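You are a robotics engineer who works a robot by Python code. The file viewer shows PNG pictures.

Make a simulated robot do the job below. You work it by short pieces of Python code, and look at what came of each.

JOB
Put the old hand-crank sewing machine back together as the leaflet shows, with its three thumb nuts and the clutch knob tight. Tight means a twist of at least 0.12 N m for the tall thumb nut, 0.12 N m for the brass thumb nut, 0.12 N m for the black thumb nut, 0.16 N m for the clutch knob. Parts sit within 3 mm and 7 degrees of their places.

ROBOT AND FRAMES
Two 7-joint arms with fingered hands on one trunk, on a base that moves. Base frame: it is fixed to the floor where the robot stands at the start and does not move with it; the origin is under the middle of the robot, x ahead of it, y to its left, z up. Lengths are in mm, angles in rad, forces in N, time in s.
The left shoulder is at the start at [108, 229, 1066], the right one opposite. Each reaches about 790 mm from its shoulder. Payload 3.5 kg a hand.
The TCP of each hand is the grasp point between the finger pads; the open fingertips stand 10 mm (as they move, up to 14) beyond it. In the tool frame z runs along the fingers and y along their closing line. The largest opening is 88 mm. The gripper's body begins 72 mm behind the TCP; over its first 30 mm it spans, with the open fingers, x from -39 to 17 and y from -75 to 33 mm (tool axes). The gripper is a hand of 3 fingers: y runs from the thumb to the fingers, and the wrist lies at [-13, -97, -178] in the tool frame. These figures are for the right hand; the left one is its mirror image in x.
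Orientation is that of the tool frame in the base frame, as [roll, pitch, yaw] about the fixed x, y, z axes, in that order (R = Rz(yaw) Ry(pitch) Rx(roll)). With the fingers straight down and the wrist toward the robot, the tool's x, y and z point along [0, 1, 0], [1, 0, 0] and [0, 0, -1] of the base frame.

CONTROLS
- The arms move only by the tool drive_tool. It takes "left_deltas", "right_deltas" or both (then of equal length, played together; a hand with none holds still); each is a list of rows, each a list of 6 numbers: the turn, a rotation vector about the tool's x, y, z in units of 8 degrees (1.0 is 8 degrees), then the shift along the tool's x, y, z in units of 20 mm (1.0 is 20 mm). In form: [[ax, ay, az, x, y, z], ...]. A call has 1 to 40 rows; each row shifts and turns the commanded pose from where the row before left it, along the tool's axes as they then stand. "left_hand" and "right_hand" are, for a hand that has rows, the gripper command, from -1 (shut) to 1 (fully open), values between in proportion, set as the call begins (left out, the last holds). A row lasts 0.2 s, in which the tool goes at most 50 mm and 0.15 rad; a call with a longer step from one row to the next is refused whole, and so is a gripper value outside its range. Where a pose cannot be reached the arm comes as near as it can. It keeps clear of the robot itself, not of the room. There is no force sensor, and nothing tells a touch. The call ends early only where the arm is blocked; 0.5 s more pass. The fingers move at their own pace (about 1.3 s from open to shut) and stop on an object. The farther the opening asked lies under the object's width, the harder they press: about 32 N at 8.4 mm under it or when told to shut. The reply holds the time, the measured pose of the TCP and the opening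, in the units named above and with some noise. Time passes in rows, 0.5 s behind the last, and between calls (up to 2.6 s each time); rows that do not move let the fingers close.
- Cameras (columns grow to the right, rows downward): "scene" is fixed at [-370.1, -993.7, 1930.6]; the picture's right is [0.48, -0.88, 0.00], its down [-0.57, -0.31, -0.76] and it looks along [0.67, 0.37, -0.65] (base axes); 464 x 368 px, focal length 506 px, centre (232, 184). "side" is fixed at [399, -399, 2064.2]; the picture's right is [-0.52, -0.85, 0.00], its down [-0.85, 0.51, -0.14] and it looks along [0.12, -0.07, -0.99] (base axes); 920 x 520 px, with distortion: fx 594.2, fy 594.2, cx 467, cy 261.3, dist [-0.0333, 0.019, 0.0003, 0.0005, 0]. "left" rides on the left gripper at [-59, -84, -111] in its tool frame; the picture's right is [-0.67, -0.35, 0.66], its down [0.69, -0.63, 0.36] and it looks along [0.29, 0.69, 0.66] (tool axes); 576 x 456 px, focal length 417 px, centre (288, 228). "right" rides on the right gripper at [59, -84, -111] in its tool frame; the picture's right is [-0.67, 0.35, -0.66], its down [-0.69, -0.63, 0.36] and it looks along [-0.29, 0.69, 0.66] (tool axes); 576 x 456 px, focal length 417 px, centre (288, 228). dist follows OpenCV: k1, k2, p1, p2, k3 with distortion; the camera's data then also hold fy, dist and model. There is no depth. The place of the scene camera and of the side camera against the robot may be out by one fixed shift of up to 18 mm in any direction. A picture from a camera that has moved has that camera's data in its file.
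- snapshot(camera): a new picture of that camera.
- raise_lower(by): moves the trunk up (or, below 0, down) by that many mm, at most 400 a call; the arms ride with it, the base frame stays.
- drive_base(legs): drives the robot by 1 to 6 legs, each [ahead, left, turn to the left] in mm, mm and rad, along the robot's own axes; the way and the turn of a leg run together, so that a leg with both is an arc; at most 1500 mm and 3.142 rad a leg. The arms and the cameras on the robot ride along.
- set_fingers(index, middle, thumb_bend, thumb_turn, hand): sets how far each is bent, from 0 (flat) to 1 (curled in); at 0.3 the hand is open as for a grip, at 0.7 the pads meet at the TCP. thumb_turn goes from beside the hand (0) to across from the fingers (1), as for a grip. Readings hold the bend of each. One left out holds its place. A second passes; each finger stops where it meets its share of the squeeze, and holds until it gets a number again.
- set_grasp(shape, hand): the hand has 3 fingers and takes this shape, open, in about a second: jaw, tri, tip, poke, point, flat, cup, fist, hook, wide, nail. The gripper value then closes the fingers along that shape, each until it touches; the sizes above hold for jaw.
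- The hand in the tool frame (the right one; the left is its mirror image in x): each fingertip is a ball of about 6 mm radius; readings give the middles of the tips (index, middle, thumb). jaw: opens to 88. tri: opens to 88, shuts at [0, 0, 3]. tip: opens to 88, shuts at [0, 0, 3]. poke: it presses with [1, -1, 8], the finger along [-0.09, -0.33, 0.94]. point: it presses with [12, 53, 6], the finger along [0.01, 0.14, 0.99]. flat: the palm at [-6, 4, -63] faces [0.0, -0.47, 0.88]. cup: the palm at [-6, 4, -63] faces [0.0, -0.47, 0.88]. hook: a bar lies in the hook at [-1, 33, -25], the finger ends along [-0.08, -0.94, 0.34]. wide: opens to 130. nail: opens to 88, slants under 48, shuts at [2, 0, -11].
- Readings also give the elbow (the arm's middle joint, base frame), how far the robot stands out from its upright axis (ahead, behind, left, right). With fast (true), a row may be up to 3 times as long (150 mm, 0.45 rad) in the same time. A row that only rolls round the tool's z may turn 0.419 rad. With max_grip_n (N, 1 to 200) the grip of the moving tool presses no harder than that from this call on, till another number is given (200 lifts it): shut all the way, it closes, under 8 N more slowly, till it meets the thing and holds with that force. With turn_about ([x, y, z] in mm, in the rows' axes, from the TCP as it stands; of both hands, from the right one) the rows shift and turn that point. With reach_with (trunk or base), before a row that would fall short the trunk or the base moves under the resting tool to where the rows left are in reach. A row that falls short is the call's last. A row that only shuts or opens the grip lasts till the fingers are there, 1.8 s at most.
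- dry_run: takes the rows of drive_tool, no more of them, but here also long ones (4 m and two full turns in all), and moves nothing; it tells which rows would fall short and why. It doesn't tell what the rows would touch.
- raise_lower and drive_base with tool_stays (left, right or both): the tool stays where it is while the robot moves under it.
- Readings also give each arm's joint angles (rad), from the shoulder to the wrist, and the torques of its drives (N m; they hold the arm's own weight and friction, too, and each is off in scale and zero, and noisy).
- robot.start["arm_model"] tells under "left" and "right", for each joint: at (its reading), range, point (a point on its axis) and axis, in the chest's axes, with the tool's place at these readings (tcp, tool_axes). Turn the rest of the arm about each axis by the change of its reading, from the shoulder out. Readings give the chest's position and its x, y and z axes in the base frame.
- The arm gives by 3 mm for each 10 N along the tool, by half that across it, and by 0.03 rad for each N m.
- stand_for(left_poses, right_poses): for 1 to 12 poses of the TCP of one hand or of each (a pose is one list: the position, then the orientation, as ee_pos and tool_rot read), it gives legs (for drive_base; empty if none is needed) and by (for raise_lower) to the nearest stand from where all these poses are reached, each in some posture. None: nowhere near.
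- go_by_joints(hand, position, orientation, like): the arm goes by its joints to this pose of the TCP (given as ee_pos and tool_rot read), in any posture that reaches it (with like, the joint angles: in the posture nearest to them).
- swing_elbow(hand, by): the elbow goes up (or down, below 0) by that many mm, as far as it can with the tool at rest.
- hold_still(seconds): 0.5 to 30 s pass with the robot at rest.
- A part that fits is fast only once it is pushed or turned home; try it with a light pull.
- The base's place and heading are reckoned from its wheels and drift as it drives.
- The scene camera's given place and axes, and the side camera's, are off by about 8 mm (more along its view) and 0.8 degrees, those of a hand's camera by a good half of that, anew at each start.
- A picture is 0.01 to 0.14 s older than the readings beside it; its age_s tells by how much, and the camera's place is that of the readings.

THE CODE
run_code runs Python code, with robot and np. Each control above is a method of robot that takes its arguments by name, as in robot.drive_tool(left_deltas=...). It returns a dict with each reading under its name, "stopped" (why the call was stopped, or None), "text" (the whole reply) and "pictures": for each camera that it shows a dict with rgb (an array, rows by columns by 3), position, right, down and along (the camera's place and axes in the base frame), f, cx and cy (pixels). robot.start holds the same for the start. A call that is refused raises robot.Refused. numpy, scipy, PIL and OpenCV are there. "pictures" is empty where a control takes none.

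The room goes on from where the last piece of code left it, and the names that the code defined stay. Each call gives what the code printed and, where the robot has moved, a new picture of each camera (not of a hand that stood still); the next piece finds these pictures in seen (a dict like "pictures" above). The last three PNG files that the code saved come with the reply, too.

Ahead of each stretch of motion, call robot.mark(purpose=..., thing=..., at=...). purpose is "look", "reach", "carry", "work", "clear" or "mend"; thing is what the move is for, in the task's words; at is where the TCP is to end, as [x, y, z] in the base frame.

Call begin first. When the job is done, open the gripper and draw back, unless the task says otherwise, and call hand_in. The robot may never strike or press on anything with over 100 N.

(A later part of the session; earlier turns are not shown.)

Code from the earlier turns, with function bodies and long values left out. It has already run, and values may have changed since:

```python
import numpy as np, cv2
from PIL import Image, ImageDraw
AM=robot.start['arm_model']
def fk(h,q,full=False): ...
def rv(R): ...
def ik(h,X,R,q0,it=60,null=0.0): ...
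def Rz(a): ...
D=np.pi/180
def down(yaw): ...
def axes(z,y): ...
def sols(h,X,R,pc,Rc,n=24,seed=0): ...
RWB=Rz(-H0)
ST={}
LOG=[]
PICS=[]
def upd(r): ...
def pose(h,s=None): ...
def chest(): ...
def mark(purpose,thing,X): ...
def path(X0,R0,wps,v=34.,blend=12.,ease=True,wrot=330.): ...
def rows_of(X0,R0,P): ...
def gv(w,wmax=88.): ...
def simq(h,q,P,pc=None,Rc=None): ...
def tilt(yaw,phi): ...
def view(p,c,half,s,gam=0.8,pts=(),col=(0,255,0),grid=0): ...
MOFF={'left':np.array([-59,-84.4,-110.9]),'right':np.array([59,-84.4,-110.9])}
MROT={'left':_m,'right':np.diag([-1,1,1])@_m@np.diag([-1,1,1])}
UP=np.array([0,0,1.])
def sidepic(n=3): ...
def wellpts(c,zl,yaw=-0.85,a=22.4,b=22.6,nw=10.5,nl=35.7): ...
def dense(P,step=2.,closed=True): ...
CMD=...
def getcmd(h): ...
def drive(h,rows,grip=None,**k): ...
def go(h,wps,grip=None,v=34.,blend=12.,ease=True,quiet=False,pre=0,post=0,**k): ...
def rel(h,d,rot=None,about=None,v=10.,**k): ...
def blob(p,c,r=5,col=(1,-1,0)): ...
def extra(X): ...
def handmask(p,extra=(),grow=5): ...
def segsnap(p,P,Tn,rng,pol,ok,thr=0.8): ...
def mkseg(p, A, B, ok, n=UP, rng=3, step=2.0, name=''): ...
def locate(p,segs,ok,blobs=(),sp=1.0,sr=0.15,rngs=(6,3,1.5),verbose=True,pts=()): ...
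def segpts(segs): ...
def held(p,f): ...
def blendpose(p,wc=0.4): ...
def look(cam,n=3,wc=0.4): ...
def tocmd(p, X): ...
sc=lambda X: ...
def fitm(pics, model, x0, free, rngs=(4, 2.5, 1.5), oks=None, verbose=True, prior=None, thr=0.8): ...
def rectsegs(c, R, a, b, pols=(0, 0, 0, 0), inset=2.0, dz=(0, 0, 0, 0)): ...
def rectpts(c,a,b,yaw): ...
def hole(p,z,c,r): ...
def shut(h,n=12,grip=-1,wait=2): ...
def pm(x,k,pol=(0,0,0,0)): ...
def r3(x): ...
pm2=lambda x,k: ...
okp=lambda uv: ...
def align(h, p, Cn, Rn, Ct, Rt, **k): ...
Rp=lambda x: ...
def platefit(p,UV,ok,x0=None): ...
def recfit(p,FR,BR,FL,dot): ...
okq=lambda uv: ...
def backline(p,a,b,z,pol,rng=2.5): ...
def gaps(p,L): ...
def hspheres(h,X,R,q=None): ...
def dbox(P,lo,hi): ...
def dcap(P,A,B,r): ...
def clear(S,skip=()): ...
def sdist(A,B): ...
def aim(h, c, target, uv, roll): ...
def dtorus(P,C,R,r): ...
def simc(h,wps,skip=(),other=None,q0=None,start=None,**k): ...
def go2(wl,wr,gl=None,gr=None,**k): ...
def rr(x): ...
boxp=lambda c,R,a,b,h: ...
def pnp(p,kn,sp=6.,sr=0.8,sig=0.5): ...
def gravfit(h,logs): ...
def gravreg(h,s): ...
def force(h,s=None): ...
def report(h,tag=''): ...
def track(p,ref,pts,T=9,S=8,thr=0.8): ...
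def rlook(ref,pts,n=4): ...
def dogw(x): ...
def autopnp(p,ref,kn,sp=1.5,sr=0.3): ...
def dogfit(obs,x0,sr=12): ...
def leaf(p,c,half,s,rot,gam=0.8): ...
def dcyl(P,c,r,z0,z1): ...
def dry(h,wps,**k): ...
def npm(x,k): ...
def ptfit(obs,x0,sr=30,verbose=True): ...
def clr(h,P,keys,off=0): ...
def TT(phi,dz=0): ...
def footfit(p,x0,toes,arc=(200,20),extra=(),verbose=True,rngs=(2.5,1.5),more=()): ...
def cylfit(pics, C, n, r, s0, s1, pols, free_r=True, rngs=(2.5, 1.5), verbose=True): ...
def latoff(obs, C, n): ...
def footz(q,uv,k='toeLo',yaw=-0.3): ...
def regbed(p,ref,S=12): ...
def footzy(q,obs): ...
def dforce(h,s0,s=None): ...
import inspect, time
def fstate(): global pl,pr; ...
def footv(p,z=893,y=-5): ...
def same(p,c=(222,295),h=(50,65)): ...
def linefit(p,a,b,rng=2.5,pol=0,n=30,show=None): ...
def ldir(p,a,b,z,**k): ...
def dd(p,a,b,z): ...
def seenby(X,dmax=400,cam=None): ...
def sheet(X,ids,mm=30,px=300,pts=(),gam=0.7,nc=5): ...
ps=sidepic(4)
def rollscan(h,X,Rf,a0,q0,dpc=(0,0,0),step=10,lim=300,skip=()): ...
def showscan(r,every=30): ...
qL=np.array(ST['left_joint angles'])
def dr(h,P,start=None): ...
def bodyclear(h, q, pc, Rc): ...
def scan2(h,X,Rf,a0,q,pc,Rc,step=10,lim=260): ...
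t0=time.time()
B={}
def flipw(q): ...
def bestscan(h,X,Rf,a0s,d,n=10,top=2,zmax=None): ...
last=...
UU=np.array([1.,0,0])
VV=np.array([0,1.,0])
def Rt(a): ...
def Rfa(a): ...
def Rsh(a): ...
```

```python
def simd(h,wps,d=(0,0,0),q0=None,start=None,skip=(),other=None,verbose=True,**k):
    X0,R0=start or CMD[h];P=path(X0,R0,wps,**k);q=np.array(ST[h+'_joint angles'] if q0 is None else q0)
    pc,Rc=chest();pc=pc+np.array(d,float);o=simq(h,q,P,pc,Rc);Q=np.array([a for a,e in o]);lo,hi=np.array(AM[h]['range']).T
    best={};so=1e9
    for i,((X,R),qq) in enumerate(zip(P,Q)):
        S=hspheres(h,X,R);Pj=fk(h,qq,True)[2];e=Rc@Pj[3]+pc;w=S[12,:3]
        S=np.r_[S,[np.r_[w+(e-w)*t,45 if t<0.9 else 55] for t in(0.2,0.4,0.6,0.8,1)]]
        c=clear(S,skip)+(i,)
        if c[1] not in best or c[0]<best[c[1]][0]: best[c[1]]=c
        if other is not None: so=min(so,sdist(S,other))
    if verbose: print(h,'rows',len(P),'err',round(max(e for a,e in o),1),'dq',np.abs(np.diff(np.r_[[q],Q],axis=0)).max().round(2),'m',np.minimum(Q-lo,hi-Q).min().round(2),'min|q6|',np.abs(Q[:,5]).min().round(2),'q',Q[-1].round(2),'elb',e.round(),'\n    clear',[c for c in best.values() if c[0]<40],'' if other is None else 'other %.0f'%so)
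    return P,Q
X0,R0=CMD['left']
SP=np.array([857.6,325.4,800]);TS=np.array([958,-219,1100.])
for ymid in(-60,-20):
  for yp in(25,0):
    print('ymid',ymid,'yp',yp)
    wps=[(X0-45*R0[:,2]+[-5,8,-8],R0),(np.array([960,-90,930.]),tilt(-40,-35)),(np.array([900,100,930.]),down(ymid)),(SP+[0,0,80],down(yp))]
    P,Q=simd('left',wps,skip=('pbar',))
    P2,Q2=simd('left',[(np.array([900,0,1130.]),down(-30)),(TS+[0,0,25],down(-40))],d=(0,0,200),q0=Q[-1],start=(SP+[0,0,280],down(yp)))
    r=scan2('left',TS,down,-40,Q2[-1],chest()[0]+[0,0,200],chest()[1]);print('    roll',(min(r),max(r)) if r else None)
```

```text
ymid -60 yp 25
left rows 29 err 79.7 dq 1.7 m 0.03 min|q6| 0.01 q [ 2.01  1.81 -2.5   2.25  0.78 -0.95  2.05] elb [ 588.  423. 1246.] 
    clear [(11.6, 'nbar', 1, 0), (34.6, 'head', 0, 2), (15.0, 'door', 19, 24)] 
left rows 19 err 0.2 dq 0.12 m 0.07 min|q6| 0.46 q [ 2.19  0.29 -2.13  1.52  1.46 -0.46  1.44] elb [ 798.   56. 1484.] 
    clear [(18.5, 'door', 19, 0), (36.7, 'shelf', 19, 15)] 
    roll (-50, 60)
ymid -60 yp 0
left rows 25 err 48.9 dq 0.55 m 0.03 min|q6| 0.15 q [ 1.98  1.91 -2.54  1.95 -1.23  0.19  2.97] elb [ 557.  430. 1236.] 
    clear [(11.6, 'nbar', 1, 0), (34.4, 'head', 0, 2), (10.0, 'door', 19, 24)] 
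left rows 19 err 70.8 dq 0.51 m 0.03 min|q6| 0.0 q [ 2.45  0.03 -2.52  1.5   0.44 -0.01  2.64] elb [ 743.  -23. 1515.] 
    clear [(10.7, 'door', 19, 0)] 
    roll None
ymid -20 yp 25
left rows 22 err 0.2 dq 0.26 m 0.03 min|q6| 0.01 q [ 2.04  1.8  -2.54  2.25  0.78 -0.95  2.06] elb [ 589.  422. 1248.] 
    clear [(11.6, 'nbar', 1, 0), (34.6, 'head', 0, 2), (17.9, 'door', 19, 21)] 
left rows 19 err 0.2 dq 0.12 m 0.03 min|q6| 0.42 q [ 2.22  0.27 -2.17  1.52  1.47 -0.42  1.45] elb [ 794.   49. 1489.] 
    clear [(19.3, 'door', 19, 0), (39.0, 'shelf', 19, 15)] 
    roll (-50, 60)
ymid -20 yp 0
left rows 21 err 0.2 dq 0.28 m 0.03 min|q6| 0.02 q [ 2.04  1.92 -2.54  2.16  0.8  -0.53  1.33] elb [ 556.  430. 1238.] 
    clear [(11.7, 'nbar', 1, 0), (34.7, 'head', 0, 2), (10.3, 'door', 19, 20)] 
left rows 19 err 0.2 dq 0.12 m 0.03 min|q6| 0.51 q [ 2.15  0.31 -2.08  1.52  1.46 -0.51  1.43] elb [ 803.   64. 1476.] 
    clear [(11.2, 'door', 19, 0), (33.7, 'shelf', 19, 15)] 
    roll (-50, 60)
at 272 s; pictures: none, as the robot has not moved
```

```python
def family(h,X,R,d=(0,0,0),n=40):
    pc,Rc=chest();pc=pc+np.array(d,float);lo,hi=np.array(AM[h]['range']).T;out={}
    for s in sols(h,X,R,pc,Rc,n=n):
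        for q in(s[1],flipw(s[1])):
            if (q<lo).any() or (q>hi).any(): continue
            out[(np.sign(q[5]),round(q[2]*3))]=(q,s[2],np.minimum(q-lo,hi-q).min(),bodyclear(h,q,pc,Rc))
    for k in sorted(out): print('  ',out[k][0].round(2),'elb',out[k][1].round(),'m %.2f body %.0f'%out[k][2:])
    return [out[k][0] for k in sorted(out)]
for d in[(0,0,0),(0,0,200)]:
    print('spring',d);family('left',SP+[0,0,70],down(20),d)
print('stud');fs=family('left',TS,down(-40),(0,0,200))
```

```text
spring (0, 0, 0)
   [ 1.1   1.85 -1.55  2.25  0.81 -0.91  1.89] elb [ 573.  432. 1222.] m 0.26 body 234
   [ 0.51  1.83 -0.91  2.24  0.38 -0.95  1.33] elb [ 564.  436. 1209.] m 0.28 body 235
   [ 0.3   1.81 -0.68  2.23  0.91 -0.97  1.8 ] elb [ 559.  438. 1201.] m 0.29 body 235
   [-0.02  1.69 -0.28  2.21  0.4  -1.07  1.12] elb [ 543.  444. 1170.] m 0.31 body 235
   [-0.71  2.54 -0.04  2.16  0.28 -0.59  2.78] elb [ 665.  332. 1317.] m 0.03 body 208
   [-0.78  2.21  0.22  2.15  0.31 -0.71  1.82] elb [ 611.  395. 1275.] m 0.36 body 230
   [ 0.44 -0.05  0.83  2.23  0.8  -2.24  0.42] elb [618. 139. 862.] m 0.28 body 36
   [ 0.47 -0.08  0.87  2.24 -0.84 -2.24 -1.24] elb [627. 128. 865.] m 0.28 body 36
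   [ 0.92 -0.29  1.35  2.25  0.41 -2.11 -0.2 ] elb [709.  47. 931.] m 0.11 body 97
   [ 1.19 -0.31  1.64  2.25  0.23 -1.97 -0.51] elb [747.  25. 983.] m 0.09 body 129
   [ 1.47 -0.25  1.95  2.25  0.06 -1.81 -0.83] elb [ 783.   17. 1047.] m 0.15 body 148
   [ 1.96  0.14  2.49  2.23 -0.24 -1.34 -1.58] elb [ 823.   73. 1208.] m 0.07 body 166
   [ 1.99  0.19  2.53  2.22 -0.99 -1.3  -2.38] elb [ 822.   84. 1222.] m 0.03 body 166
   [ 1.1   1.85 -1.55  2.25 -2.33  0.91 -1.26] elb [ 573.  432. 1222.] m 0.26 body 234
   [ 0.51  1.83 -0.91  2.24 -2.76  0.95 -1.81] elb [ 564.  436. 1209.] m 0.10 body 235
   [ 0.3   1.81 -0.68  2.23 -2.23  0.97 -1.34] elb [ 559.  438. 1201.] m 0.29 body 235
   [-0.02  1.69 -0.28  2.21 -2.74  1.07 -2.02] elb [ 543.  444. 1170.] m 0.12 body 235
   [-0.78  2.21  0.22  2.15 -2.83  0.71 -1.33] elb [ 611.  395. 1275.] m 0.03 body 230
   [ 0.44 -0.05  0.83  2.23 -2.34  2.24 -2.72] elb [618. 139. 862.] m 0.28 body 36
   [ 0.47 -0.08  0.87  2.24  2.3   2.24  1.9 ] elb [627. 128. 865.] m 0.28 body 36
   [ 0.92 -0.29  1.35  2.25 -2.73  2.11  2.94] elb [709.  47. 931.] m 0.06 body 97
   [ 1.56 -0.21  2.05  2.24  2.07  1.74  1.13] elb [ 793.   19. 1072.] m 0.19 body 154
   [ 1.69 -0.13  2.2   2.24  2.08  1.63  1.04] elb [ 807.   28. 1112.] m 0.27 body 160
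   [1.99 0.19 2.53 2.22 2.16 1.3  0.76] elb [ 822.   84. 1222.] m 0.03 body 166
spring (0, 0, 200)
   [ 1.2   1.25 -2.22  1.76 -0.34 -0.85  2.3 ] elb [ 703.  384. 1317.] m 0.34 body 254
   [ 0.91  1.34 -1.81  1.76  0.19 -0.83  2.43] elb [ 659.  407. 1296.] m 0.57 body 253
   [ 0.6   1.34 -1.37  1.77  0.28 -0.84  2.15] elb [ 618.  418. 1269.] m 0.75 body 250
   [ 0.37  1.29 -1.05  1.76  0.35 -0.85  1.92] elb [ 587.  420. 1244.] m 0.75 body 246
   [ 0.01  1.   -0.43  1.74  0.48 -0.94  1.37] elb [ 517.  391. 1170.] m 0.77 body 227
   [-0.02  0.2   0.35  1.74  0.53 -1.18  0.4 ] elb [ 489.  216. 1052.] m 0.61 body 83
   [ 0.2  -0.16  0.8   1.75  0.46 -1.27 -0.09] elb [ 546.  115. 1047.] m 0.25 body -18
   [ 0.4  -0.29  1.1   1.76 -0.31 -1.3  -1.07] elb [ 591.   74. 1062.] m 0.11 body -10
   [ 0.54 -0.34  1.29  1.76  0.39 -1.3  -0.49] elb [ 620.   56. 1076.] m 0.06 body 17
   [ 0.75 -0.36  1.59  1.77  0.35 -1.31 -0.71] elb [ 661.   40. 1101.] m 0.04 body 55
   [ 1.35 -0.08  2.47  1.75  0.19 -1.24 -1.48] elb [ 785.   70. 1213.] m 0.10 body 161
   [ 1.38 -0.04  2.52  1.75 -0.5  -1.22 -2.21] elb [ 792.   78. 1222.] m 0.04 body 166
   [ 1.2   1.25 -2.22  1.76  2.8   0.85 -0.84] elb [ 703.  384. 1317.] m 0.06 body 254
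   [ 0.55  1.33 -1.31  1.76 -2.85  0.84 -1.04] elb [ 612.  419. 1264.] m 0.01 body 249
   [ 0.37  1.29 -1.05  1.76 -2.79  0.85 -1.22] elb [ 587.  420. 1244.] m 0.07 body 246
   [ 0.01  1.   -0.43  1.74 -2.66  0.94 -1.77] elb [ 517.  391. 1170.] m 0.20 body 226
   [-0.02  0.2   0.35  1.74 -2.62  1.18 -2.74] elb [ 489.  216. 1052.] m 0.25 body 83
   [ 0.07 -0.    0.57  1.74 -2.64  1.24 -3.  ] elb [ 514.  159. 1043.] m 0.00 body 26
   [ 0.4  -0.29  1.1   1.76  2.83  1.3   2.07] elb [ 591.   74. 1062.] m 0.03 body -10
   [ 0.54 -0.34  1.29  1.76 -2.75  1.3   2.65] elb [ 620.   56. 1076.] m 0.06 body 17
   [ 0.75 -0.36  1.59  1.77 -2.79  1.31  2.43] elb [ 661.   40. 1101.] m 0.04 body 55
   [ 1.3  -0.14  2.38  1.75  2.66  1.25  1.07] elb [ 773.   59. 1198.] m 0.19 body 151
   [ 1.38 -0.04  2.52  1.75  2.64  1.22  0.93] elb [ 792.   78. 1222.] m 0.04 body 166
stud
   [ 2.39 -0.01 -2.53  1.48  0.14 -0.05  2.96] elb [ 750.  -28. 1498.] m 0.03 body 66
   [ 2.11  0.28 -2.1   1.5   1.36 -0.5   1.51] elb [ 807.   59. 1460.] m 0.46 body 157
   [ 1.6   0.39 -1.45  1.5   0.67 -1.12  0.67] elb [ 831.  128. 1333.] m 0.79 body 193
   [ 1.32  0.3  -1.09  1.5   0.36 -1.42  0.33] elb [ 812.  128. 1252.] m 0.70 body 186
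   [ 0.83 -0.37 -0.22  1.47  0.54 -1.85  0.5 ] elb [ 684.   -4. 1140.] m 0.03 body 73
   [ 2.38  0.01 -2.51  1.48 -2.59  0.07 -0.68] elb [ 754.  -22. 1497.] m 0.06 body 71
   [ 2.11  0.28 -2.1   1.5  -1.78  0.5  -1.63] elb [ 807.   59. 1460.] m 0.46 body 157
   [ 1.6   0.39 -1.45  1.5  -2.48  1.12 -2.47] elb [ 831.  128. 1333.] m 0.39 body 193
   [ 1.32  0.3  -1.09  1.5  -2.78  1.42 -2.81] elb [ 812.  128. 1252.] m 0.08 body 186
   [ 0.83 -0.37 -0.22  1.47 -2.6   1.85 -2.64] elb [ 684.   -4. 1140.] m 0.03 body 73
at 272 s; pictures: none, as the robot has not moved
```

```python
q=np.array([1.6,0.39,-1.45,1.5,0.67,-1.12,0.67])
for q6 in(-1,0,1):
    q[5]=q6;x,r,P,A=fk('left',q,True);print(q6,np.degrees(np.arccos(A[4]@A[6])).round(1),np.degrees(np.arccos(A[4]@A[5])).round(1),np.degrees(np.arccos(A[6]@A[5])).round(1),'fore-ax5',np.degrees(np.arccos(A[4]@(P[5]-P[3])/np.linalg.norm(P[5]-P[3]))).round(1),'z-ax7',np.degrees(np.arccos(A[6]@r[:,2])).round(1))
q[5]=-1.12;x,r=fk('left',q)[:2];x2,r2=fk('left',flipw(q))[:2];print(x-x2,np.degrees(rv(r@r2.T)))
```

```text
-1 49.1 60.0 60.0 fore-ax5 174.2 z-ax7 143.0
0 0.0 60.0 60.0 fore-ax5 174.2 z-ax7 143.0
1 49.1 60.0 60.0 fore-ax5 174.2 z-ax7 143.0
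[83.11 13.86 79.06] [ 31.97 -46.12 -25.48]
at 272 s; pictures: none, as the robot has not moved
```

```python
def scan2(h,X,Rf,a0,q,pc,Rc,step=10,lim=300):
    lo,hi=np.array(AM[h]['range']).T;res={};qs=q
    for sg in(1,-1):
        q=qs
        for k in range(0,lim//step):
            a=a0+sg*k*step;qn,e=ik(h,Rc.T@(X-pc),Rc.T@Rf(a),q,25);dq=np.abs(qn-q).max();q=qn
            m=np.minimum(q-lo,hi-q).min()
            if e>1.5 or dq>0.5 or m<0.1 or q[3]<0.35 or bodyclear(h,q,pc,Rc)<5: break
            res[a]=(q,Rc@fk(h,q,True)[2][3]+pc,round(float(m),2),round(float(dq),2))
    return dict(sorted(res.items()))
def bestscan(h,X,Rf,a0s,d,n=16,top=2,zmax=None):
    pc,Rc=chest();pc=pc+np.array(d,float);out=[]
    for a0 in a0s:
        for s in sols(h,X,Rf(a0),pc,Rc,n=n):
            r=scan2(h,X,Rf,a0,s[1],pc,Rc)
            if len(r)>1 and (zmax is None or max(v[1][2] for v in r.values())<zmax): out.append((max(r)-min(r),min(r),max(r),r))
    out.sort(key=lambda o:-o[0])
    for o in out[:top]:
        r=o[3];ks=list(r);mid=ks[len(ks)//2];print(d,o[:3],'q',r[ks[0]][0].round(1),r[mid][0].round(1),r[ks[-1]][0].round(1),'elbz',[int(r[k][1][2]) for k in(ks[0],mid,ks[-1])])
    return out
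def family(h,X,R,d=(0,0,0),n=60):
    pc,Rc=chest();pc=pc+np.array(d,float);lo,hi=np.array(AM[h]['range']).T;out={}
    for s in sols(h,X,R,pc,Rc,n=n):
        q=s[1];out[(np.sign(q[5]),round(q[2]*2.5))]=(q,s[2],s[0],bodyclear(h,q,pc,Rc))
    for k in sorted(out): print('  ',out[k][0].round(2),'elb',out[k][1].round(),'m %.2f body %.0f'%out[k][2:])
    return [out[k][0] for k in sorted(out)]
for d in[(0,0,0),(0,0,100),(0,0,200),(0,-150,0),(0,-150,100)]:
    B[d]=bestscan('left',TS,down,[-90,-40,10],d,zmax=1420)
print('tension L')
for d in[(0,0,0),(0,0,100),(-100,0,0),(-100,0,100),(-100,-150,0),(-100,-150,100)]:
    bestscan('left',np.array([875,-270,1018.]),Rt,[0,90,180,270],d,n=8,top=2)
print('face L')
for d in[(0,0,0),(0,0,100),(-100,-150,0),(-100,-150,100)]:
    bestscan('left',np.array([944,-172,1034.]),Rfa,[0,90,180,270],d,n=8,top=2)
print('knob R')
for d in[(0,0,0),(0,-150,0),(0,-300,0),(-100,-150,0)]:
    bestscan('right',np.array([941,-535,1033.]),Rsh,[0,90,180,270],d,n=8,top=2)
```

```text
(0, 0, 0) (160, -120, 40) q [ 1.8  0.1 -0.6  0.7  2.4 -2.1 -0.4] [ 1.7  0.4 -0.9  1.5  1.6 -1.7  1.2] [ 2.2  0.1 -1.4  1.   2.3 -2.3  2.8] elbz [1180, 1177, 1268]
(0, 0, 0) (110, -50, 60) q [ 2.   0.5 -1.4  1.5 -1.8  1.1 -2.9] [ 2.3  0.3 -1.7  1.3 -2.1  1.6 -2. ] [ 2.3 -0.1 -1.9  0.6 -2.   2.3 -1.9] elbz [1277, 1320, 1274]
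(0, 0, 100) (160, -130, 30) q [ 1.6  0.  -0.6  0.6  2.3 -2.1 -0.7] [ 1.4  0.3 -0.8  1.5  1.4 -1.6  0.9] [ 1.7  0.  -1.1  1.2  1.8 -2.5  2.8] elbz [1232, 1181, 1243]
(0, 0, 100) (120, -50, 70) q [ 1.8  0.5 -1.4  1.5 -2.2  1.1 -2.8] [ 2.   0.3 -1.5  1.4 -2.5  1.8 -1.9] [ 2.1 -0.2 -1.7  0.4 -2.4  2.4 -1.8] elbz [1293, 1330, 1295]
(0, 0, 200) (180, -130, 50) q [ 1.6  0.  -1.2  0.5  2.5 -1.7 -1. ] [ 1.8  0.4 -1.7  1.5  1.3 -0.9  1.4] [ 2.  -0.1 -1.9  0.8  2.2 -1.8  2.8] elbz [1312, 1395, 1380]
(0, 0, 200) (160, -130, 30) q [ 1.5 -0.1 -0.6  0.5  2.  -1.9 -0.9] [ 1.1  0.2 -0.8  1.5  1.1 -1.5  0.8] [ 1.2 -0.3 -0.6  1.1  0.8 -2.5  2.4] elbz [1291, 1201, 1199]
(0, -150, 0) (160, -120, 40) q [ 1.6  0.6 -0.7  1.2  2.7 -2.2 -0.3] [ 1.6  0.8 -0.9  1.8  1.8 -1.7  1.1] [ 2.1  0.6 -1.5  1.6  2.2 -2.2  2.8] elbz [1155, 1177, 1307]
(0, -150, 0) (150, -40, 110) q [ 2.   1.  -1.4  1.8 -1.9  1.2 -2.8] [ 2.2  0.6 -1.7  1.6 -2.2  2.  -1.7] [ 2.3  0.3 -2.   0.9 -2.   2.7 -1.5] elbz [1279, 1333, 1306]
(0, -150, 100) (310, -380, -70) q [ 2.   0.9 -1.8  1.9 -2.2  1.1 -2. ] [ 2.   0.2 -2.   0.7 -1.8  2.6 -0.9] [ 1.4  0.9 -1.1  1.7 -1.9  1.2  2.7] elbz [1388, 1329, 1246]
(0, -150, 100) (310, -380, -70) q [ 2.1  0.9 -1.8  1.9 -2.2  1.  -2. ] [ 2.   0.2 -2.   0.7 -1.8  2.5 -0.9] [ 1.6  0.9 -1.3  1.7 -1.7  1.   2.8] elbz [1396, 1332, 1290]
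tension L
(0, 0, 0) (230, -20, 210) q [ 1.  -0.3 -1.4  1.2 -0.5 -2.4  2.8] [ 2.   0.1 -1.9  2.   0.6 -1.8  1.1] [ 2.5 -0.3 -1.9  1.3  2.1 -1.8 -0.8] elbz [958, 1226, 1270]
(0, 0, 0) (50, -10, 40) q [ 0.9 -0.2 -1.3  1.3  0.9  2.  -2.2] [ 0.9 -0.1 -1.4  1.5  1.2  1.7 -2.5] [ 0.9  0.  -1.4  1.7  1.4  1.5 -2.8] elbz [929, 927, 933]
(0, 0, 100) (200, 0, 200) q [ 0.8 -0.3 -1.4  1.  -1.  -2.   2.5] [ 1.4  0.1 -1.7  1.8  0.1 -1.7  0.6] [ 1.7 -0.3 -1.6  1.3  1.5 -2.3 -0.5] elbz [1011, 1133, 1206]
(0, 0, 100) (70, 110, 180) q [ 0.5 -0.1 -1.   1.8  2.2  1.1  1.8] [ 0.7 -0.2 -1.1  1.7  2.2  1.8  1. ] [ 0.9 -0.3 -1.1  1.4  2.   2.2  0.5] elbz [969, 1004, 1043]
(-100, 0, 0) (210, -10, 200) q [ 1.2 -0.2 -1.3  1.  -0.5 -2.1  2.6] [ 2.   0.2 -1.9  1.7  0.4 -1.4  1. ] [ 2.4 -0.3 -2.2  1.1  2.1 -1.3 -1.1] elbz [989, 1229, 1263]
(-100, 0, 0) (190, 20, 210) q [ 0.7 -0.2 -0.8  1.3 -1.7 -1.   1.7] [ 1.1  0.1 -1.   1.7  0.3 -1.4 -0.6] [ 1.5 -0.3 -1.   1.   1.  -2.4 -1.2] elbz [906, 993, 1074]
(-100, 0, 100) (180, 10, 190) q [ 1.  -0.3 -1.4  0.7 -0.8 -1.8  2.5] [ 1.6  0.1 -1.9  1.5  0.1 -1.4  0.8] [ 2.  -0.3 -2.1  1.1  1.6 -1.4 -0.8] elbz [1056, 1204, 1279]
(-100, 0, 100) (170, 20, 190) q [ 0.7 -0.3 -0.9  0.8 -1.8 -1.3  2.2] [ 0.9  0.  -1.   1.5 -0.2 -1.  -0.5] [ 1.2 -0.3 -1.   1.1  0.5 -2.  -1.2] elbz [1011, 1027, 1101]
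(-100, -150, 0) (320, -50, 270) q [ 0.7 -0.1 -0.9  1.5 -1.  -1.9  2.9] [ 1.8  0.7 -1.8  2.1  0.2 -1.3  0.5] [ 2.4 -0.3 -2.4  1.5  2.1 -2.  -1.4] elbz [898, 1201, 1249]
(-100, -150, 0) (260, -20, 240) q [ 0.4 -0.1 -0.7  1.6 -1.7 -1.2  2.3] [ 1.1  0.7 -1.1  2.1  0.3 -1.2 -0.3] [ 1.9  0.2 -1.8  1.6  2.  -2.7 -0.7] elbz [868, 1020, 1190]
(-100, -150, 100) (310, -230, 80) q [ 0.4  0.  -0.6  1.9  2.7  1.2  0.9] [ 0.8 -0.1 -1.1  1.2  1.   2.5 -1.2] [ 1.1  0.6 -1.5  1.9  1.9  1.2 -2.9] elbz [960, 1020, 1113]
(-100, -150, 100) (310, 130, 440) q [ 0.4  0.  -0.6  1.9  2.7  1.2  0.9] [ 0.8 -0.1 -1.1  1.2  1.   2.5 -1.2] [ 1.1  0.6 -1.5  1.9  1.9  1.2 -2.9] elbz [960, 1020, 1111]
face L
(0, 0, 0) (570, -190, 380) q [ 1.7  0.8 -1.5  1.7  2.6 -0.7  2.5] [ 1.8  0.5 -2.1  1.1  0.   1.7 -1.2] [ 1.6  0.5 -2.   1.2 -1.4 -1.9 -2.3] elbz [1190, 1198, 1121]
(0, 0, 0) (430, -140, 290) q [ 2.   0.8 -2.   2.   2.7  0.3  1.3] [ 1.6  0.5 -1.7  1.  -0.2  1.8 -0.9] [ 1.9  0.6 -2.3  1.9 -0.4 -1.6 -1.7] elbz [1264, 1137, 1229]
(0, 0, 100) (580, -200, 380) q [ 1.4  0.7 -1.4  1.5  2.6 -0.9  2.5] [ 1.6  0.3 -2.2  0.7 -0.   2.  -1.3] [ 1.2  0.3 -1.5  0.7 -1.9 -1.9 -2.1] elbz [1204, 1202, 1102]
(0, 0, 100) (460, -170, 290) q [ 1.7  0.8 -1.8  1.7  2.6 -0.2  1.9] [ 1.4  0.2 -1.9  0.5 -0.2  2.2 -0.9] [ 1.5  0.6 -2.   1.6 -0.8 -1.3 -1.9] elbz [1278, 1140, 1197]
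(-100, -150, 0) (160, -150, 10) q [ 2.1  0.9 -2.4  1.5 -2.1 -0.7  0.6] [ 1.3  1.  -1.5  1.5 -1.7 -0.8 -1.5] [ 1.3  0.5 -1.2  0.4 -1.9 -2.1 -1.4] elbz [1293, 1110, 1044]
(-100, -150, 0) (160, 210, 370) q [ 2.1  0.9 -2.4  1.5 -2.1 -0.7  0.6] [ 1.2  1.  -1.4  1.5 -1.8 -0.7 -1.5] [ 1.2  0.5 -1.1  0.4 -2.  -2.1 -1.4] elbz [1292, 1099, 1041]
(-100, -150, 100) (140, 200, 340) q [ 1.9  0.8 -2.4  1.4 -2.1 -0.8  0.7] [ 1.2  0.9 -1.6  1.4 -1.7 -0.7 -1.3] [ 1.1  0.4 -1.3  0.4 -1.9 -1.9 -1.2] elbz [1326, 1179, 1092]
(-100, -150, 100) (120, 140, 260) q [ 1.4  0.5 -1.3  0.5 -1.2  2.  -1.8] [ 1.1  0.9 -1.   1.4 -1.3  0.9 -1.7] [ 0.7  0.7 -0.5  1.5 -1.3  0.5 -2.8] elbz [1187, 1159, 1045]
knob R
(0, 0, 0) (160, 30, 190) q [ 0.9  1.1 -1.1  0.5 -1.6 -2.4 -0.4] [ 1.2  1.6 -1.6  1.2 -2.3 -1.4  0.2] [ 1.5  1.3 -1.9  0.7 -2.5 -2.3  2.1] elbz [1057, 1189, 1190]
(0, 0, 0) (100, 30, 130) q [ 1.   1.1 -1.6  0.5 -0.   2.6  0.7] [ 1.4  1.5 -2.1  1.1  0.4  1.8  1.7] [ 1.8  1.6 -2.4  1.2  0.   1.5  2.8] elbz [1076, 1179, 1233]
(0, -150, 0) (150, -20, 130) q [ 1.   1.  -1.1  0.8 -1.6 -2.6 -1.1] [ 1.1  1.5 -1.6  1.6 -1.8 -1.4 -1.1] [ 1.7  1.7 -2.   1.8 -2.7 -0.8  0.4] elbz [1054, 1153, 1234]
(0, -150, 0) (150, -20, 130) q [ 1.   1.  -1.2  0.8 -0.6  2.7 -0.2] [ 1.3  1.4 -1.9  1.6  0.6  1.5  1.2] [ 2.   1.6 -2.4  1.8  0.3  0.9  2.9] elbz [1060, 1175, 1262]
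(0, -300, 0) (410, 90, 500) q [ 0.4  0.9 -0.3  2.  -1.3  0.4 -2.6] [ 1.2  0.8 -1.2  1.  -0.7  2.3 -0.6] [ 2.1  1.3 -2.4  2.   0.8  0.5  2.9] elbz [976, 1073, 1292]
(0, -300, 0) (410, 80, 490) q [ 0.3  0.7 -0.1  1.9 -1.4  0.6 -2.9] [ 1.1  0.7 -0.8  1.  -1.1  2.4 -0.6] [ 1.8  1.4 -2.   2.   0.7  0.3  2.8] elbz [918, 1042, 1237]
(-100, -150, 0) (160, 30, 190) q [ 1.1  0.9 -1.1  0.6 -2.  -1.9 -0.8] [ 1.4  1.4 -1.7  1.3 -2.4 -0.9  0. ] [ 1.7  1.  -2.2  0.7 -2.4 -2.   2. ] elbz [1049, 1182, 1197]
(-100, -150, 0) (160, 30, 190) q [ 1.   0.9 -1.1  0.6 -2.  -1.9 -0.8] [ 1.4  1.4 -1.7  1.3 -2.5 -0.9  0. ] [ 1.7  1.  -2.1  0.7 -2.4 -2.   2. ] elbz [1046, 1178, 1195]
at 272 s; pictures: none, as the robot has not moved
```

```python
for s in LOG:
    e=RWB@np.array(s['left_elbow'])
    if e[1]>380: print(s['clock'],e.round(),(RWB@np.array(s['left_ee_pos'])).round(),np.round(s['left_joint angles'],1))
Image.fromarray(np.hstack([view(ps,(330,200),(170,150),2.5,gam=0.8)])).save('a.png')
```

```text
8.5 [ 679.  404. 1140.] [949. 148. 990.] [ 1.8  1.7 -1.2  2.2  1.9 -1.4  1.3]
10.5 [ 571.  422. 1146.] [ 945.  332. 1002.] [ 1.7  2.1 -1.2  2.   2.  -1.3  0.9]
11.4 [ 573.  423. 1149.] [ 945.  331. 1001.] [ 1.7  2.1 -1.2  2.   2.  -1.3  0.9]
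13.5 [ 519.  410. 1164.] [837. 409. 869.] [ 1.4  2.3 -1.5  2.4  1.3 -1.2  1.7]
14.9 [ 557.  420. 1151.] [834. 414. 824.] [ 1.4  2.1 -1.5  2.3  1.3 -1.4  2. ]
16.2 [ 571.  423. 1146.] [832. 411. 800.] [ 1.3  2.1 -1.6  2.3  1.2 -1.4  2.1]
17.7 [ 571.  423. 1146.] [832. 411. 800.] [ 1.3  2.1 -1.6  2.3  1.2 -1.4  2.1]
19.1 [ 571.  423. 1146.] [832. 411. 800.] [ 1.3  2.1 -1.6  2.3  1.2 -1.4  2.1]
19.9 [ 577.  424. 1144.] [832. 411. 798.] [ 1.3  2.1 -1.6  2.3  1.2 -1.4  2.1]
20.6 [ 572.  423. 1142.] [832. 410. 798.] [ 1.3  2.1 -1.6  2.3  1.2 -1.4  2.1]
22.1 [ 538.  415. 1158.] [833. 413. 861.] [ 1.4  2.2 -1.5  2.3  1.4 -1.5  1.9]
44.3 [ 463.  399. 1152.] [791. 330. 837.] [ 1.6  2.5 -1.8  2.3  2.5 -0.7 -1.2]
45.8 [ 477.  404. 1144.] [789. 329. 800.] [ 1.6  2.4 -2.   2.3  2.5 -0.5 -1.3]
47.3 [ 477.  404. 1144.] [789. 329. 800.] [ 1.6  2.4 -2.   2.3  2.5 -0.5 -1.3]
48.9 [ 462.  396. 1151.] [788. 328. 830.] [ 1.6  2.4 -1.9  2.3  2.5 -0.7 -1.2]
66.9 [ 468.  389. 1176.] [785. 438. 841.] [ 1.4  2.4 -1.7  2.4  1.1 -0.9  1.4]
68.6 [ 486.  402. 1161.] [783. 436. 800.] [ 1.5  2.4 -1.9  2.4  0.8 -0.9  1.6]
69.9 [ 486.  402. 1161.] [783. 437. 798.] [ 1.5  2.4 -1.9  2.4  0.8 -0.9  1.6]
71.3 [ 472.  392. 1171.] [783. 436. 831.] [ 1.4  2.4 -1.7  2.4  1.  -0.9  1.5]
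89.5 [ 596.  427. 1137.] [959. 399. 848.] [ 1.2  2.  -1.3  1.9  1.8 -0.6  0.4]
90.4 [ 596.  427. 1137.] [959. 399. 848.] [ 1.2  2.  -1.3  1.9  1.8 -0.6  0.4]
92.3 [ 604.  426. 1124.] [957. 398. 807.] [ 1.2  1.9 -1.4  1.8  1.7 -0.5  0.5]
93.0 [ 604.  426. 1124.] [959. 397. 806.] [ 1.2  1.9 -1.4  1.8  1.7 -0.5  0.5]
94.5 [ 600.  426. 1132.] [958. 399. 826.] [ 1.2  2.  -1.4  1.9  1.8 -0.5  0.4]
95.4 [ 600.  423. 1131.] [958. 399. 826.] [ 1.2  2.  -1.4  1.9  1.8 -0.5  0.4]
97.7 [ 600.  423. 1131.] [958. 399. 826.] [ 1.2  2.  -1.4  1.9  1.8 -0.5  0.4]
99.1 [ 613.  429. 1120.] [959. 403. 795.] [ 1.1  1.9 -1.4  1.8  1.7 -0.4  0.4]
100.2 [ 613.  429. 1120.] [958. 402. 794.] [ 1.1  1.9 -1.4  1.8  1.7 -0.4  0.4]
101.9 [ 606.  426. 1126.] [960. 402. 810.] [ 1.2  2.  -1.4  1.8  1.8 -0.5  0.4]
103.8 [ 569.  417. 1160.] [950. 350. 896.] [ 1.2  2.1 -1.2  2.1  1.5 -0.7  1. ]
127.9 [ 669.  407. 1143.] [974. 191. 848.] [ 1.1  1.4 -1.5  2.1  0.2 -0.6  0.8]
128.8 [ 669.  407. 1143.] [973. 191. 848.] [ 1.1  1.4 -1.5  2.1  0.2 -0.6  0.8]
130.8 [ 676.  399. 1103.] [974. 188. 797.] [ 1.   1.3 -1.5  1.9  0.  -0.6  0.8]
132.5 [ 676.  399. 1103.] [974. 188. 797.] [ 1.   1.3 -1.5  1.9  0.  -0.6  0.8]
134.1 [ 674.  406. 1137.] [977. 188. 843.] [ 1.1  1.4 -1.5  2.   0.2 -0.6  0.8]
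153.1 [ 692.  392. 1182.] [939. 280. 843.] [ 1.4  1.4 -2.1  1.3 -0.2  1.2 -0.4]
154.4 [ 708.  383. 1151.] [946. 269. 801.] [ 1.3  1.3 -2.1  1.2 -0.2  1.2 -0.5]
156.1 [ 711.  381. 1152.] [946. 269. 801.] [ 1.3  1.3 -2.1  1.2 -0.2  1.2 -0.5]
157.6 [ 697.  390. 1182.] [947. 270. 844.] [ 1.5  1.4 -2.1  1.3 -0.2  1.2 -0.4]
at 272 s; pictures: a.png
```

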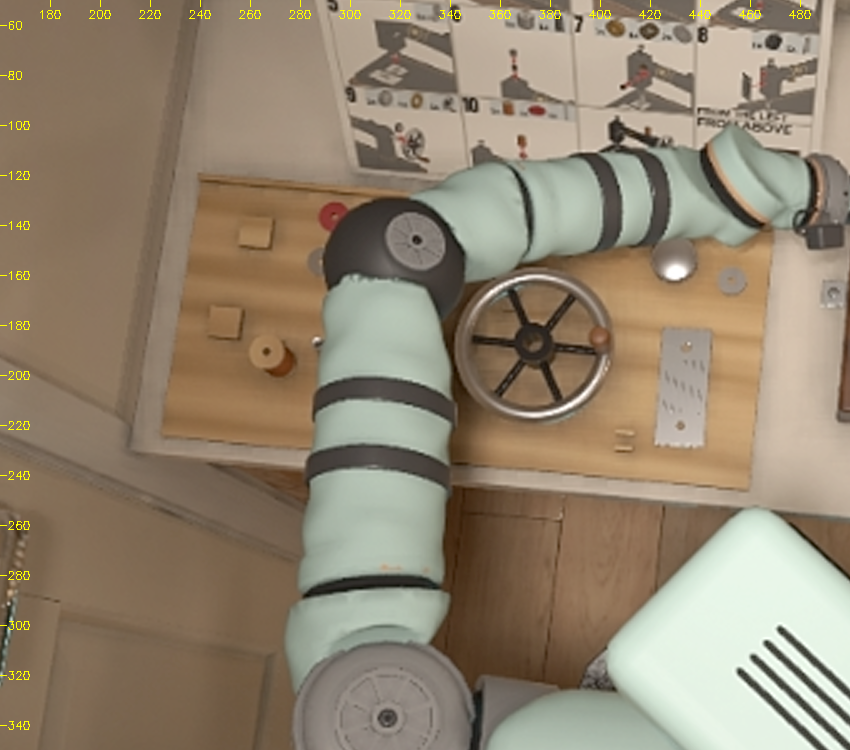

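```python
pc,Rc=chest()
def qat(h,X,R,q,d=(0,0,0)):
    pc,Rc=chest();pc=pc+np.array(d,float);q,e=ik(h,Rc.T@(np.array(X,float)-pc),Rc.T@R,q,200);return q
for q0 in([1.1,1.85,-1.55,2.25,0.81,-0.91,1.89],[0.51,1.83,-0.91,2.24,0.38,-0.95,1.33],[2.04,1.8,-2.54,2.25,0.78,-0.95,2.06]):
    q=qat('left',SP+[0,0,10],down(20),q0);print(q.round(2))
    P2,Q2=simd('left',[(SP+[0,0,90],None),(np.array([890,100,1040.]),down(-10)),(np.array([940,-130,1135.]),down(-35)),(TS+[0,0,25],down(-40))],q0=q,start=(SP+[0,0,10],down(20)),skip=('pspring','board','table','spool','black','brass'))
    r=scan2('left',TS,down,-40,Q2[-1],pc,Rc);print('    roll',(min(r),max(r)) if r else None)
# observer search
def sweep(h,X,Rf,angs,q0):
    S=[];q=q0
    for a in angs:
        q=qat(h,X,Rf(a),q);S.append(hspheres(h,X,Rf(a),q))
    return np.vstack(S)
SWT=np.vstack([sweep('left',TS,down,range(-40,-131,-15),np.array([1.7,0.4,-0.9,1.5,1.6,-1.7,1.2])),sweep('left',TS,down,range(-40,46,15),np.array([1.7,0.4,-0.9,1.5,1.6,-1.7,1.2]))])
print(SWT.shape)
```

```text
[ 1.    1.71 -1.61  2.15  0.58 -0.89  2.06]
left rows 23 err 0.0 dq 0.13 m 0.08 min|q6| 0.9 q [ 1.95  0.5  -1.21  1.44  1.82 -1.45  1.18] elb [ 819.  127. 1255.] 
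    clear [(7.3, 'door', 19, 1)] 
    roll (-120, 60)
[ 0.42  1.66 -0.92  2.14  0.71 -0.96  1.88]
left rows 23 err 0.0 dq 0.12 m 0.1 min|q6| 0.95 q [ 1.74  0.37 -0.88  1.43  1.7  -1.78  1.23] elb [ 830.  110. 1191.] 
    clear [(-0.7, 'door', 19, 0)] 
    roll (-120, 40)
[ 1.74  1.59 -2.49  2.13  0.38 -0.82  2.38]
left rows 23 err 0.1 dq 0.23 m 0.03 min|q6| 0.82 q [ 2.34  0.53 -1.78  1.44  2.13 -0.93  0.97] elb [ 771.  109. 1351.] 
    clear [(14.4, 'door', 19, 3)] 
    roll (-110, 30)
(286, 4)
at 272 s; pictures: none, as the robot has not moved
```

```python
TE=np.array([875,-270,1018.])
qte=qat('left',TE,Rt(100),[2.,0.1,-1.9,2.,0.6,-1.8,1.1])
SWE=np.vstack([sweep('left',TE,Rt,range(100,-21,-15),qte),sweep('left',TE,Rt,range(100,211,15),qte)])
def campose(h,X,R): 
    M=R@MROT[h];return dict(position=X+R@MOFF[h],right=M[:,0],down=M[:,1],along=M[:,2],f=417.2,cx=288,cy=228)
print(MROT['right'].round(2))
def pxof(h,X,R,P):
    M=R@MROT[h];d=(np.atleast_2d(P)-(X+R@MOFF[h]))@M;return np.where(d[:,2:]>1,d[:,:2]/d[:,2:]*417.2+[288,228],9999)
def freeR(uv,m=25):
    x,y=uv
    if x<m or y<m or x>576-m or y>456-m: return False
    return x<240-m or y<125-m or (x<400 and y<310-(x-245)*1.05-m*1.3)
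rng=np.random.default_rng(0);cands=[]
XR,RRr=CMD['right'];qR=np.array(ST['right_joint angles']);lo,hi=np.array(AM['right']['range']).T
tgt=np.array([958,-219,1095.]);tg2=np.array([885,-270,1018.])
for k in range(6000):
    c=np.array([rng.uniform(820,1000),rng.uniform(-480,-330),rng.uniform(1060,1190)])
    X,R=aim('right',c,tgt,(rng.uniform(40,400),rng.uniform(40,400)),rng.uniform(-180,180))
    uv=pxof('right',X,R,[tgt,tg2,tgt+[0,0,25],tg2-[25,0,0]])
    if not all(freeR(u) for u in uv): continue
    S=hspheres('right',X,R)
    if clear(S)[0]<20 or sdist(S,SWT)<25 or sdist(S,SWE)<15: continue
    q=qat('right',X,R,qR);x_,r_=fk('right',q)[:2]
    if np.linalg.norm(Rc@x_+pc-X)>2: continue
    S=hspheres('right',X,R,q);m=np.minimum(q-lo,hi-q).min()
    if m<0.2 or clear(S)[0]<20 or sdist(S,SWT)<25 or sdist(S,SWE)<15 or bodyclear('right',q,pc,Rc)<10: continue
    cands.append((np.linalg.norm(c-tgt)+np.linalg.norm(c-tg2)+40*np.linalg.norm(rv(R@RRr.T)),c,X,R,q,uv,clear(S),sdist(S,SWT),sdist(S,SWE)))
cands.sort(key=lambda a:a[0]);print(len(cands))
for a in cands[:8]: print(round(a[0]),'c',a[1].round(),'X',a[2].round(),'rot',round(np.linalg.norm(rv(a[3]@RRr.T))/D),'q',a[4].round(1),a[5][:2].round().tolist(),a[6],round(a[7]),round(a[8]))
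```

```text
[[-0.67  0.35 -0.66]
 [-0.68 -0.63  0.37]
 [-0.29  0.7   0.66]]
2
559 c [ 838. -446. 1180.] X [ 888. -307. 1148.] rot 64 q [ 0.3  0.6  0.3  2.2  2.  -1.1  2. ] [[107.0, 168.0], [273.0, 50.0]] (38.2, 'arm', 7) 38 65
583 c [ 835. -461. 1180.] X [ 904. -330. 1152.] rot 61 q [ 0.3  0.5  0.4  2.2  2.  -1.1  1.9] [[176.0, 200.0], [329.0, 98.0]] (35.6, 'arm', 7) 40 79
at 272 s; pictures: none, as the robot has not moved
```

```python
def obs_search(tgts,box,SW,n=5000,Rref=None,q0=None,wrot=30,mind=25,seed=0,cost=None,skip=()):
    rng=np.random.default_rng(seed);out=[];lo,hi=np.array(AM['right']['range']).T;pc,Rc=chest()
    Rref=CMD['right'][1] if Rref is None else Rref;q0=np.array(ST['right_joint angles']) if q0 is None else q0
    for k in range(n):
        c=np.array([rng.uniform(*b) for b in box]);X,R=aim('right',c,tgts[0],(rng.uniform(60,380),rng.uniform(60,380)),rng.uniform(-180,180))
        uv=pxof('right',X,R,tgts)
        if not all(freeR(u,35) for u in uv): continue
        S=hspheres('right',X,R)
        if clear(S,skip)[0]<mind or sdist(S,SW)<mind+8: continue
        q=qat('right',X,R,q0);x_,r_=fk('right',q)[:2]
        if np.linalg.norm(Rc@x_+pc-X)>2 or np.linalg.norm(rv(Rc@r_@R.T))>0.02: continue
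        S=hspheres('right',X,R,q);m=np.minimum(q-lo,hi-q).min()
        if m<0.25 or clear(S,skip)[0]<mind or sdist(S,SW)<mind+8 or bodyclear('right',q,pc,Rc)<10: continue
        out.append((np.linalg.norm(c-tgts[0])+wrot*np.linalg.norm(rv(R@Rref.T))+(cost(c) if cost else 0),c,X,R,q,uv,clear(S,skip),sdist(S,SW)))
    out.sort(key=lambda a:a[0]);print(len(out))
    for a in out[:6]: print(round(a[0]),'c',a[1].round(),'X',a[2].round(),'rot',round(np.linalg.norm(rv(a[3]@Rref.T))/D),'q',a[4].round(1),a[5][:1].round().tolist(),a[6],round(a[7]))
    return out
OT=obs_search([tgt,tgt+[0,0,28],tgt-[0,0,33]],[(780,1000),(-420,-280),(1070,1150)],SWT,n=9000)
```

```text
12
263 c [ 805. -406. 1142.] X [ 914. -307. 1107.] rot 32 q [ 0.3  0.5  0.3  2.1  1.9 -1.1  0.9] [[135.0, 307.0]] (27.8, 'pillar', 11) 50
263 c [ 790. -392. 1127.] X [ 922. -320. 1109.] rot 38 q [ 0.3  0.5  0.3  2.1  1.8 -0.9  0.6] [[122.0, 375.0]] (34.3, 'pillar', 11) 58
268 c [ 785. -389. 1139.] X [ 901. -293. 1125.] rot 42 q [ 0.3  0.3  0.3  2.2  1.8 -0.9  1. ] [[190.0, 260.0]] (39.6, 'arm', 7) 35
273 c [ 781. -398. 1133.] X [ 892. -298. 1106.] rot 35 q [ 0.2  0.4  0.3  2.2  1.9 -1.   0.9] [[133.0, 265.0]] (36.3, 'arm', 7) 48
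274 c [ 788. -402. 1132.] X [ 901. -302. 1119.] rot 41 q [ 0.3  0.5  0.3  2.1  2.1 -1.1  0.5] [[165.0, 283.0]] (29.6, 'pillar', 11) 41
281 c [ 787. -414. 1134.] X [ 885. -305. 1097.] rot 35 q [ 0.3  0.6  0.3  2.1  2.2 -1.2  0.7] [[94.0, 241.0]] (31.4, 'pillar', 11) 57
at 272 s; pictures: none, as the robot has not moved
```

```python
def go2(wl,wr,gl=None,gr=None,prel=0,prer=0,kl={},kr={},**k):
    Pl=path(*CMD['left'],wl,**kl);Pr=path(*CMD['right'],wr,**kr)
    rl=[[0]*6]*prel+rows_of(*CMD['left'],Pl);rr=[[0]*6]*prer+rows_of(*CMD['right'],Pr);n=max(len(rl),len(rr));assert n<=40,n
    rl+=[[0]*6]*(n-len(rl));rr+=[[0]*6]*(n-len(rr));a=dict(k)
    if gl is not None: a['left_hand']=gl
    if gr is not None: a['right_hand']=gr
    r=upd(robot.drive_tool(left_deltas=rl,right_deltas=rr,**a));CMD['left']=Pl[-1];CMD['right']=Pr[-1]
    for h in('left','right'):
        if r.get('stopped') or np.linalg.norm(pose(h)[0]-CMD[h][0])>12: print('!!',r['text'][:300]);CMD[h]=getcmd(h)[:2]
        report(h);print('     elb',(RWB@np.array(ST[h+'_elbow'])).round(),'q',np.array(ST[h+'_joint angles']))
    return r
XO,RO=OT[3][2],OT[3][3]
XR,RRr=CMD['right']
wr=[(XR+[-4,-22,2],None),(XR+[-35,-60,14],None),(np.array([845,-325,915.]),None),(np.array([835,-325,1070.]),RO),(XO,RO)]
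Pr_,Qr=simd('right',wr,skip=('bed','pbar'),v=34)
X0,R0=CMD['left']
wl=[(X0-20*R0[:,2]+[0,0,-3],R0),(X0-50*R0[:,2]+[-5,10,-8],R0),(np.array([960,-90,930.]),tilt(-35,-35)),(np.array([900,100,930.]),down(-15)),(SP+[0,0,75],down(20))]
Pl_,Ql=simd('left',wl,skip=('pbar',),v=34)
print(np.round(Ql[::2],2))
r=dr('left',Pl_);print(r['text'][:500]);r=dr('right',Pr_);print(r['text'][:500])
```

```text
right rows 16 err 0.1 dq 0.1 m 0.25 min|q6| 0.98 q [ 0.23  0.45  0.3   2.19  1.91 -0.98  0.87] elb [ 559. -471.  881.] 
    clear [(22.8, 'base', 0, 0), (28.9, 'pillar', 11, 2), (36.3, 'arm', 7, 15)] 
left rows 21 err 0.1 dq 0.23 m 0.03 min|q6| 0.0 q [ 2.02  1.81 -2.54  2.23  0.72 -0.86  1.97] elb [ 585.  424. 1245.] 
    clear [(10.9, 'nbar', 1, 0), (34.5, 'head', 0, 2), (16.4, 'door', 19, 20)] 
[[ 1.57  0.55 -1.8   1.32  0.22  0.34  2.3 ]
 [ 1.63  0.67 -1.86  1.4   0.19  0.39  2.3 ]
 [ 1.8   0.79 -2.01  1.59  0.16  0.27  2.34]
 [ 1.99  0.88 -2.19  1.78  0.15  0.11  2.4 ]
 [ 2.18  0.93 -2.4   1.99  0.2  -0.12  2.48]
 [ 2.29  0.99 -2.53  2.16  0.47 -0.36  2.3 ]
 [ 2.29  1.15 -2.53  2.3   0.71 -0.68  2.12]
 [ 2.2   1.38 -2.53  2.34  0.73 -0.81  2.06]
 [ 2.12  1.59 -2.54  2.33  0.73 -0.87  2.01]
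 [ 2.05  1.75 -2.54  2.28  0.72 -0.87  1.97]
 [ 2.02  1.81 -2.54  2.23  0.72 -0.86  1.97]]
every row is in reach
left fingertips at the last pose, as now bent (base frame): [[894.0, -245.0, 871.0], [886.0, -234.0, 925.0], [875.0, -239.0, 873.0]]
every row is in reach
right fingertips at the last pose, as now bent (base frame): [[554.0, -767.0, 1109.0], [520.0, -794.0, 1097.0], [543.0, -758.0, 1103.0]]
at 272 s; pictures: scene, side
```

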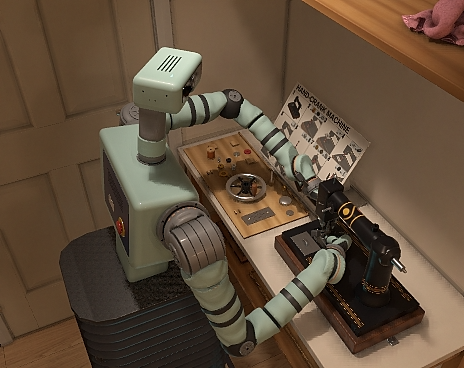

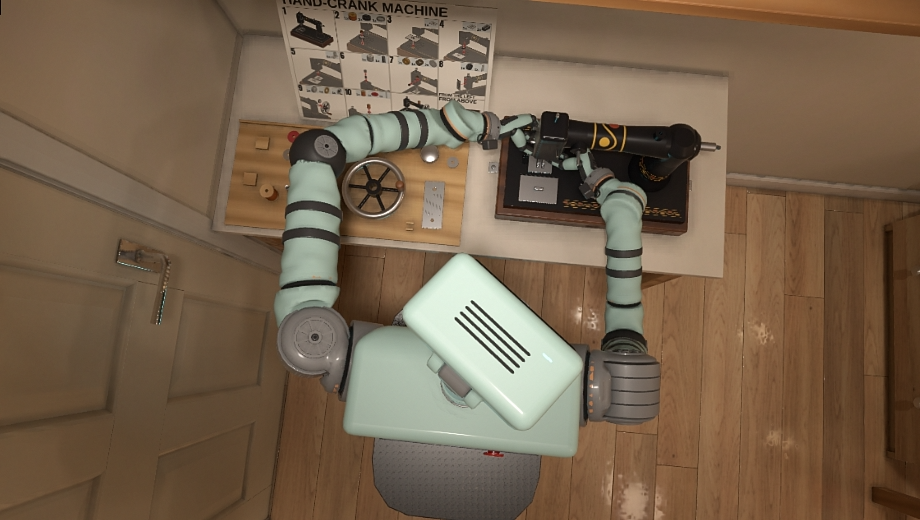

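```python
mark('clear','presser foot',X0-50*R0[:,2])
drive('left',[[0]*6],gv(24));print(ST['left_width'])
mark('reach','presser spring',SP+[0,0,75])
go2(wl,wr,prer=0)
upd(robot.set_grasp(shape='tri',hand='left'));print(ST['left_fingertips'],ST['left_width'],ST['clock'])
pl=look('left',4);pr=look('right',4);PI={p['id']:p for p in PICS};print(pl['id'],pr['id'])
```

```text
24.4
left t 278.5 cmd [857.6 325.4 875. ] rd [ 1.6 -3.6  0. ] G [ 1.1 -4.5 -0.5] rot [-0.1  0.  -0.2] w 24.4 F [-2.   0.4  3. ] t567 [0.03 0.02 0.  ]
     elb [ 581.  426. 1240.] q [ 1.78  1.84 -2.28  2.25  0.75 -0.88  1.93]
right t 278.5 cmd [ 891.6 -298.4 1106.1] rd [0.6 0.6 0.6] G [1.1 1.6 0.7] rot [-0.1  0.1 -0. ] w 4.1 tq [5.88, 5.53, 2.14, 3.94, 0.26, 0.5, -0.01]
     elb [ 561. -471.  878.] q [ 0.23  0.44  0.3   2.2   1.89 -0.99  0.89]
[[-6.5, 48.9, 3.3], [7.9, 44.3, 4.0], [1.1, -50.2, 0.5]] 80.8 279.4
165 166
at 280 s; pictures: scene, right, left, side
```

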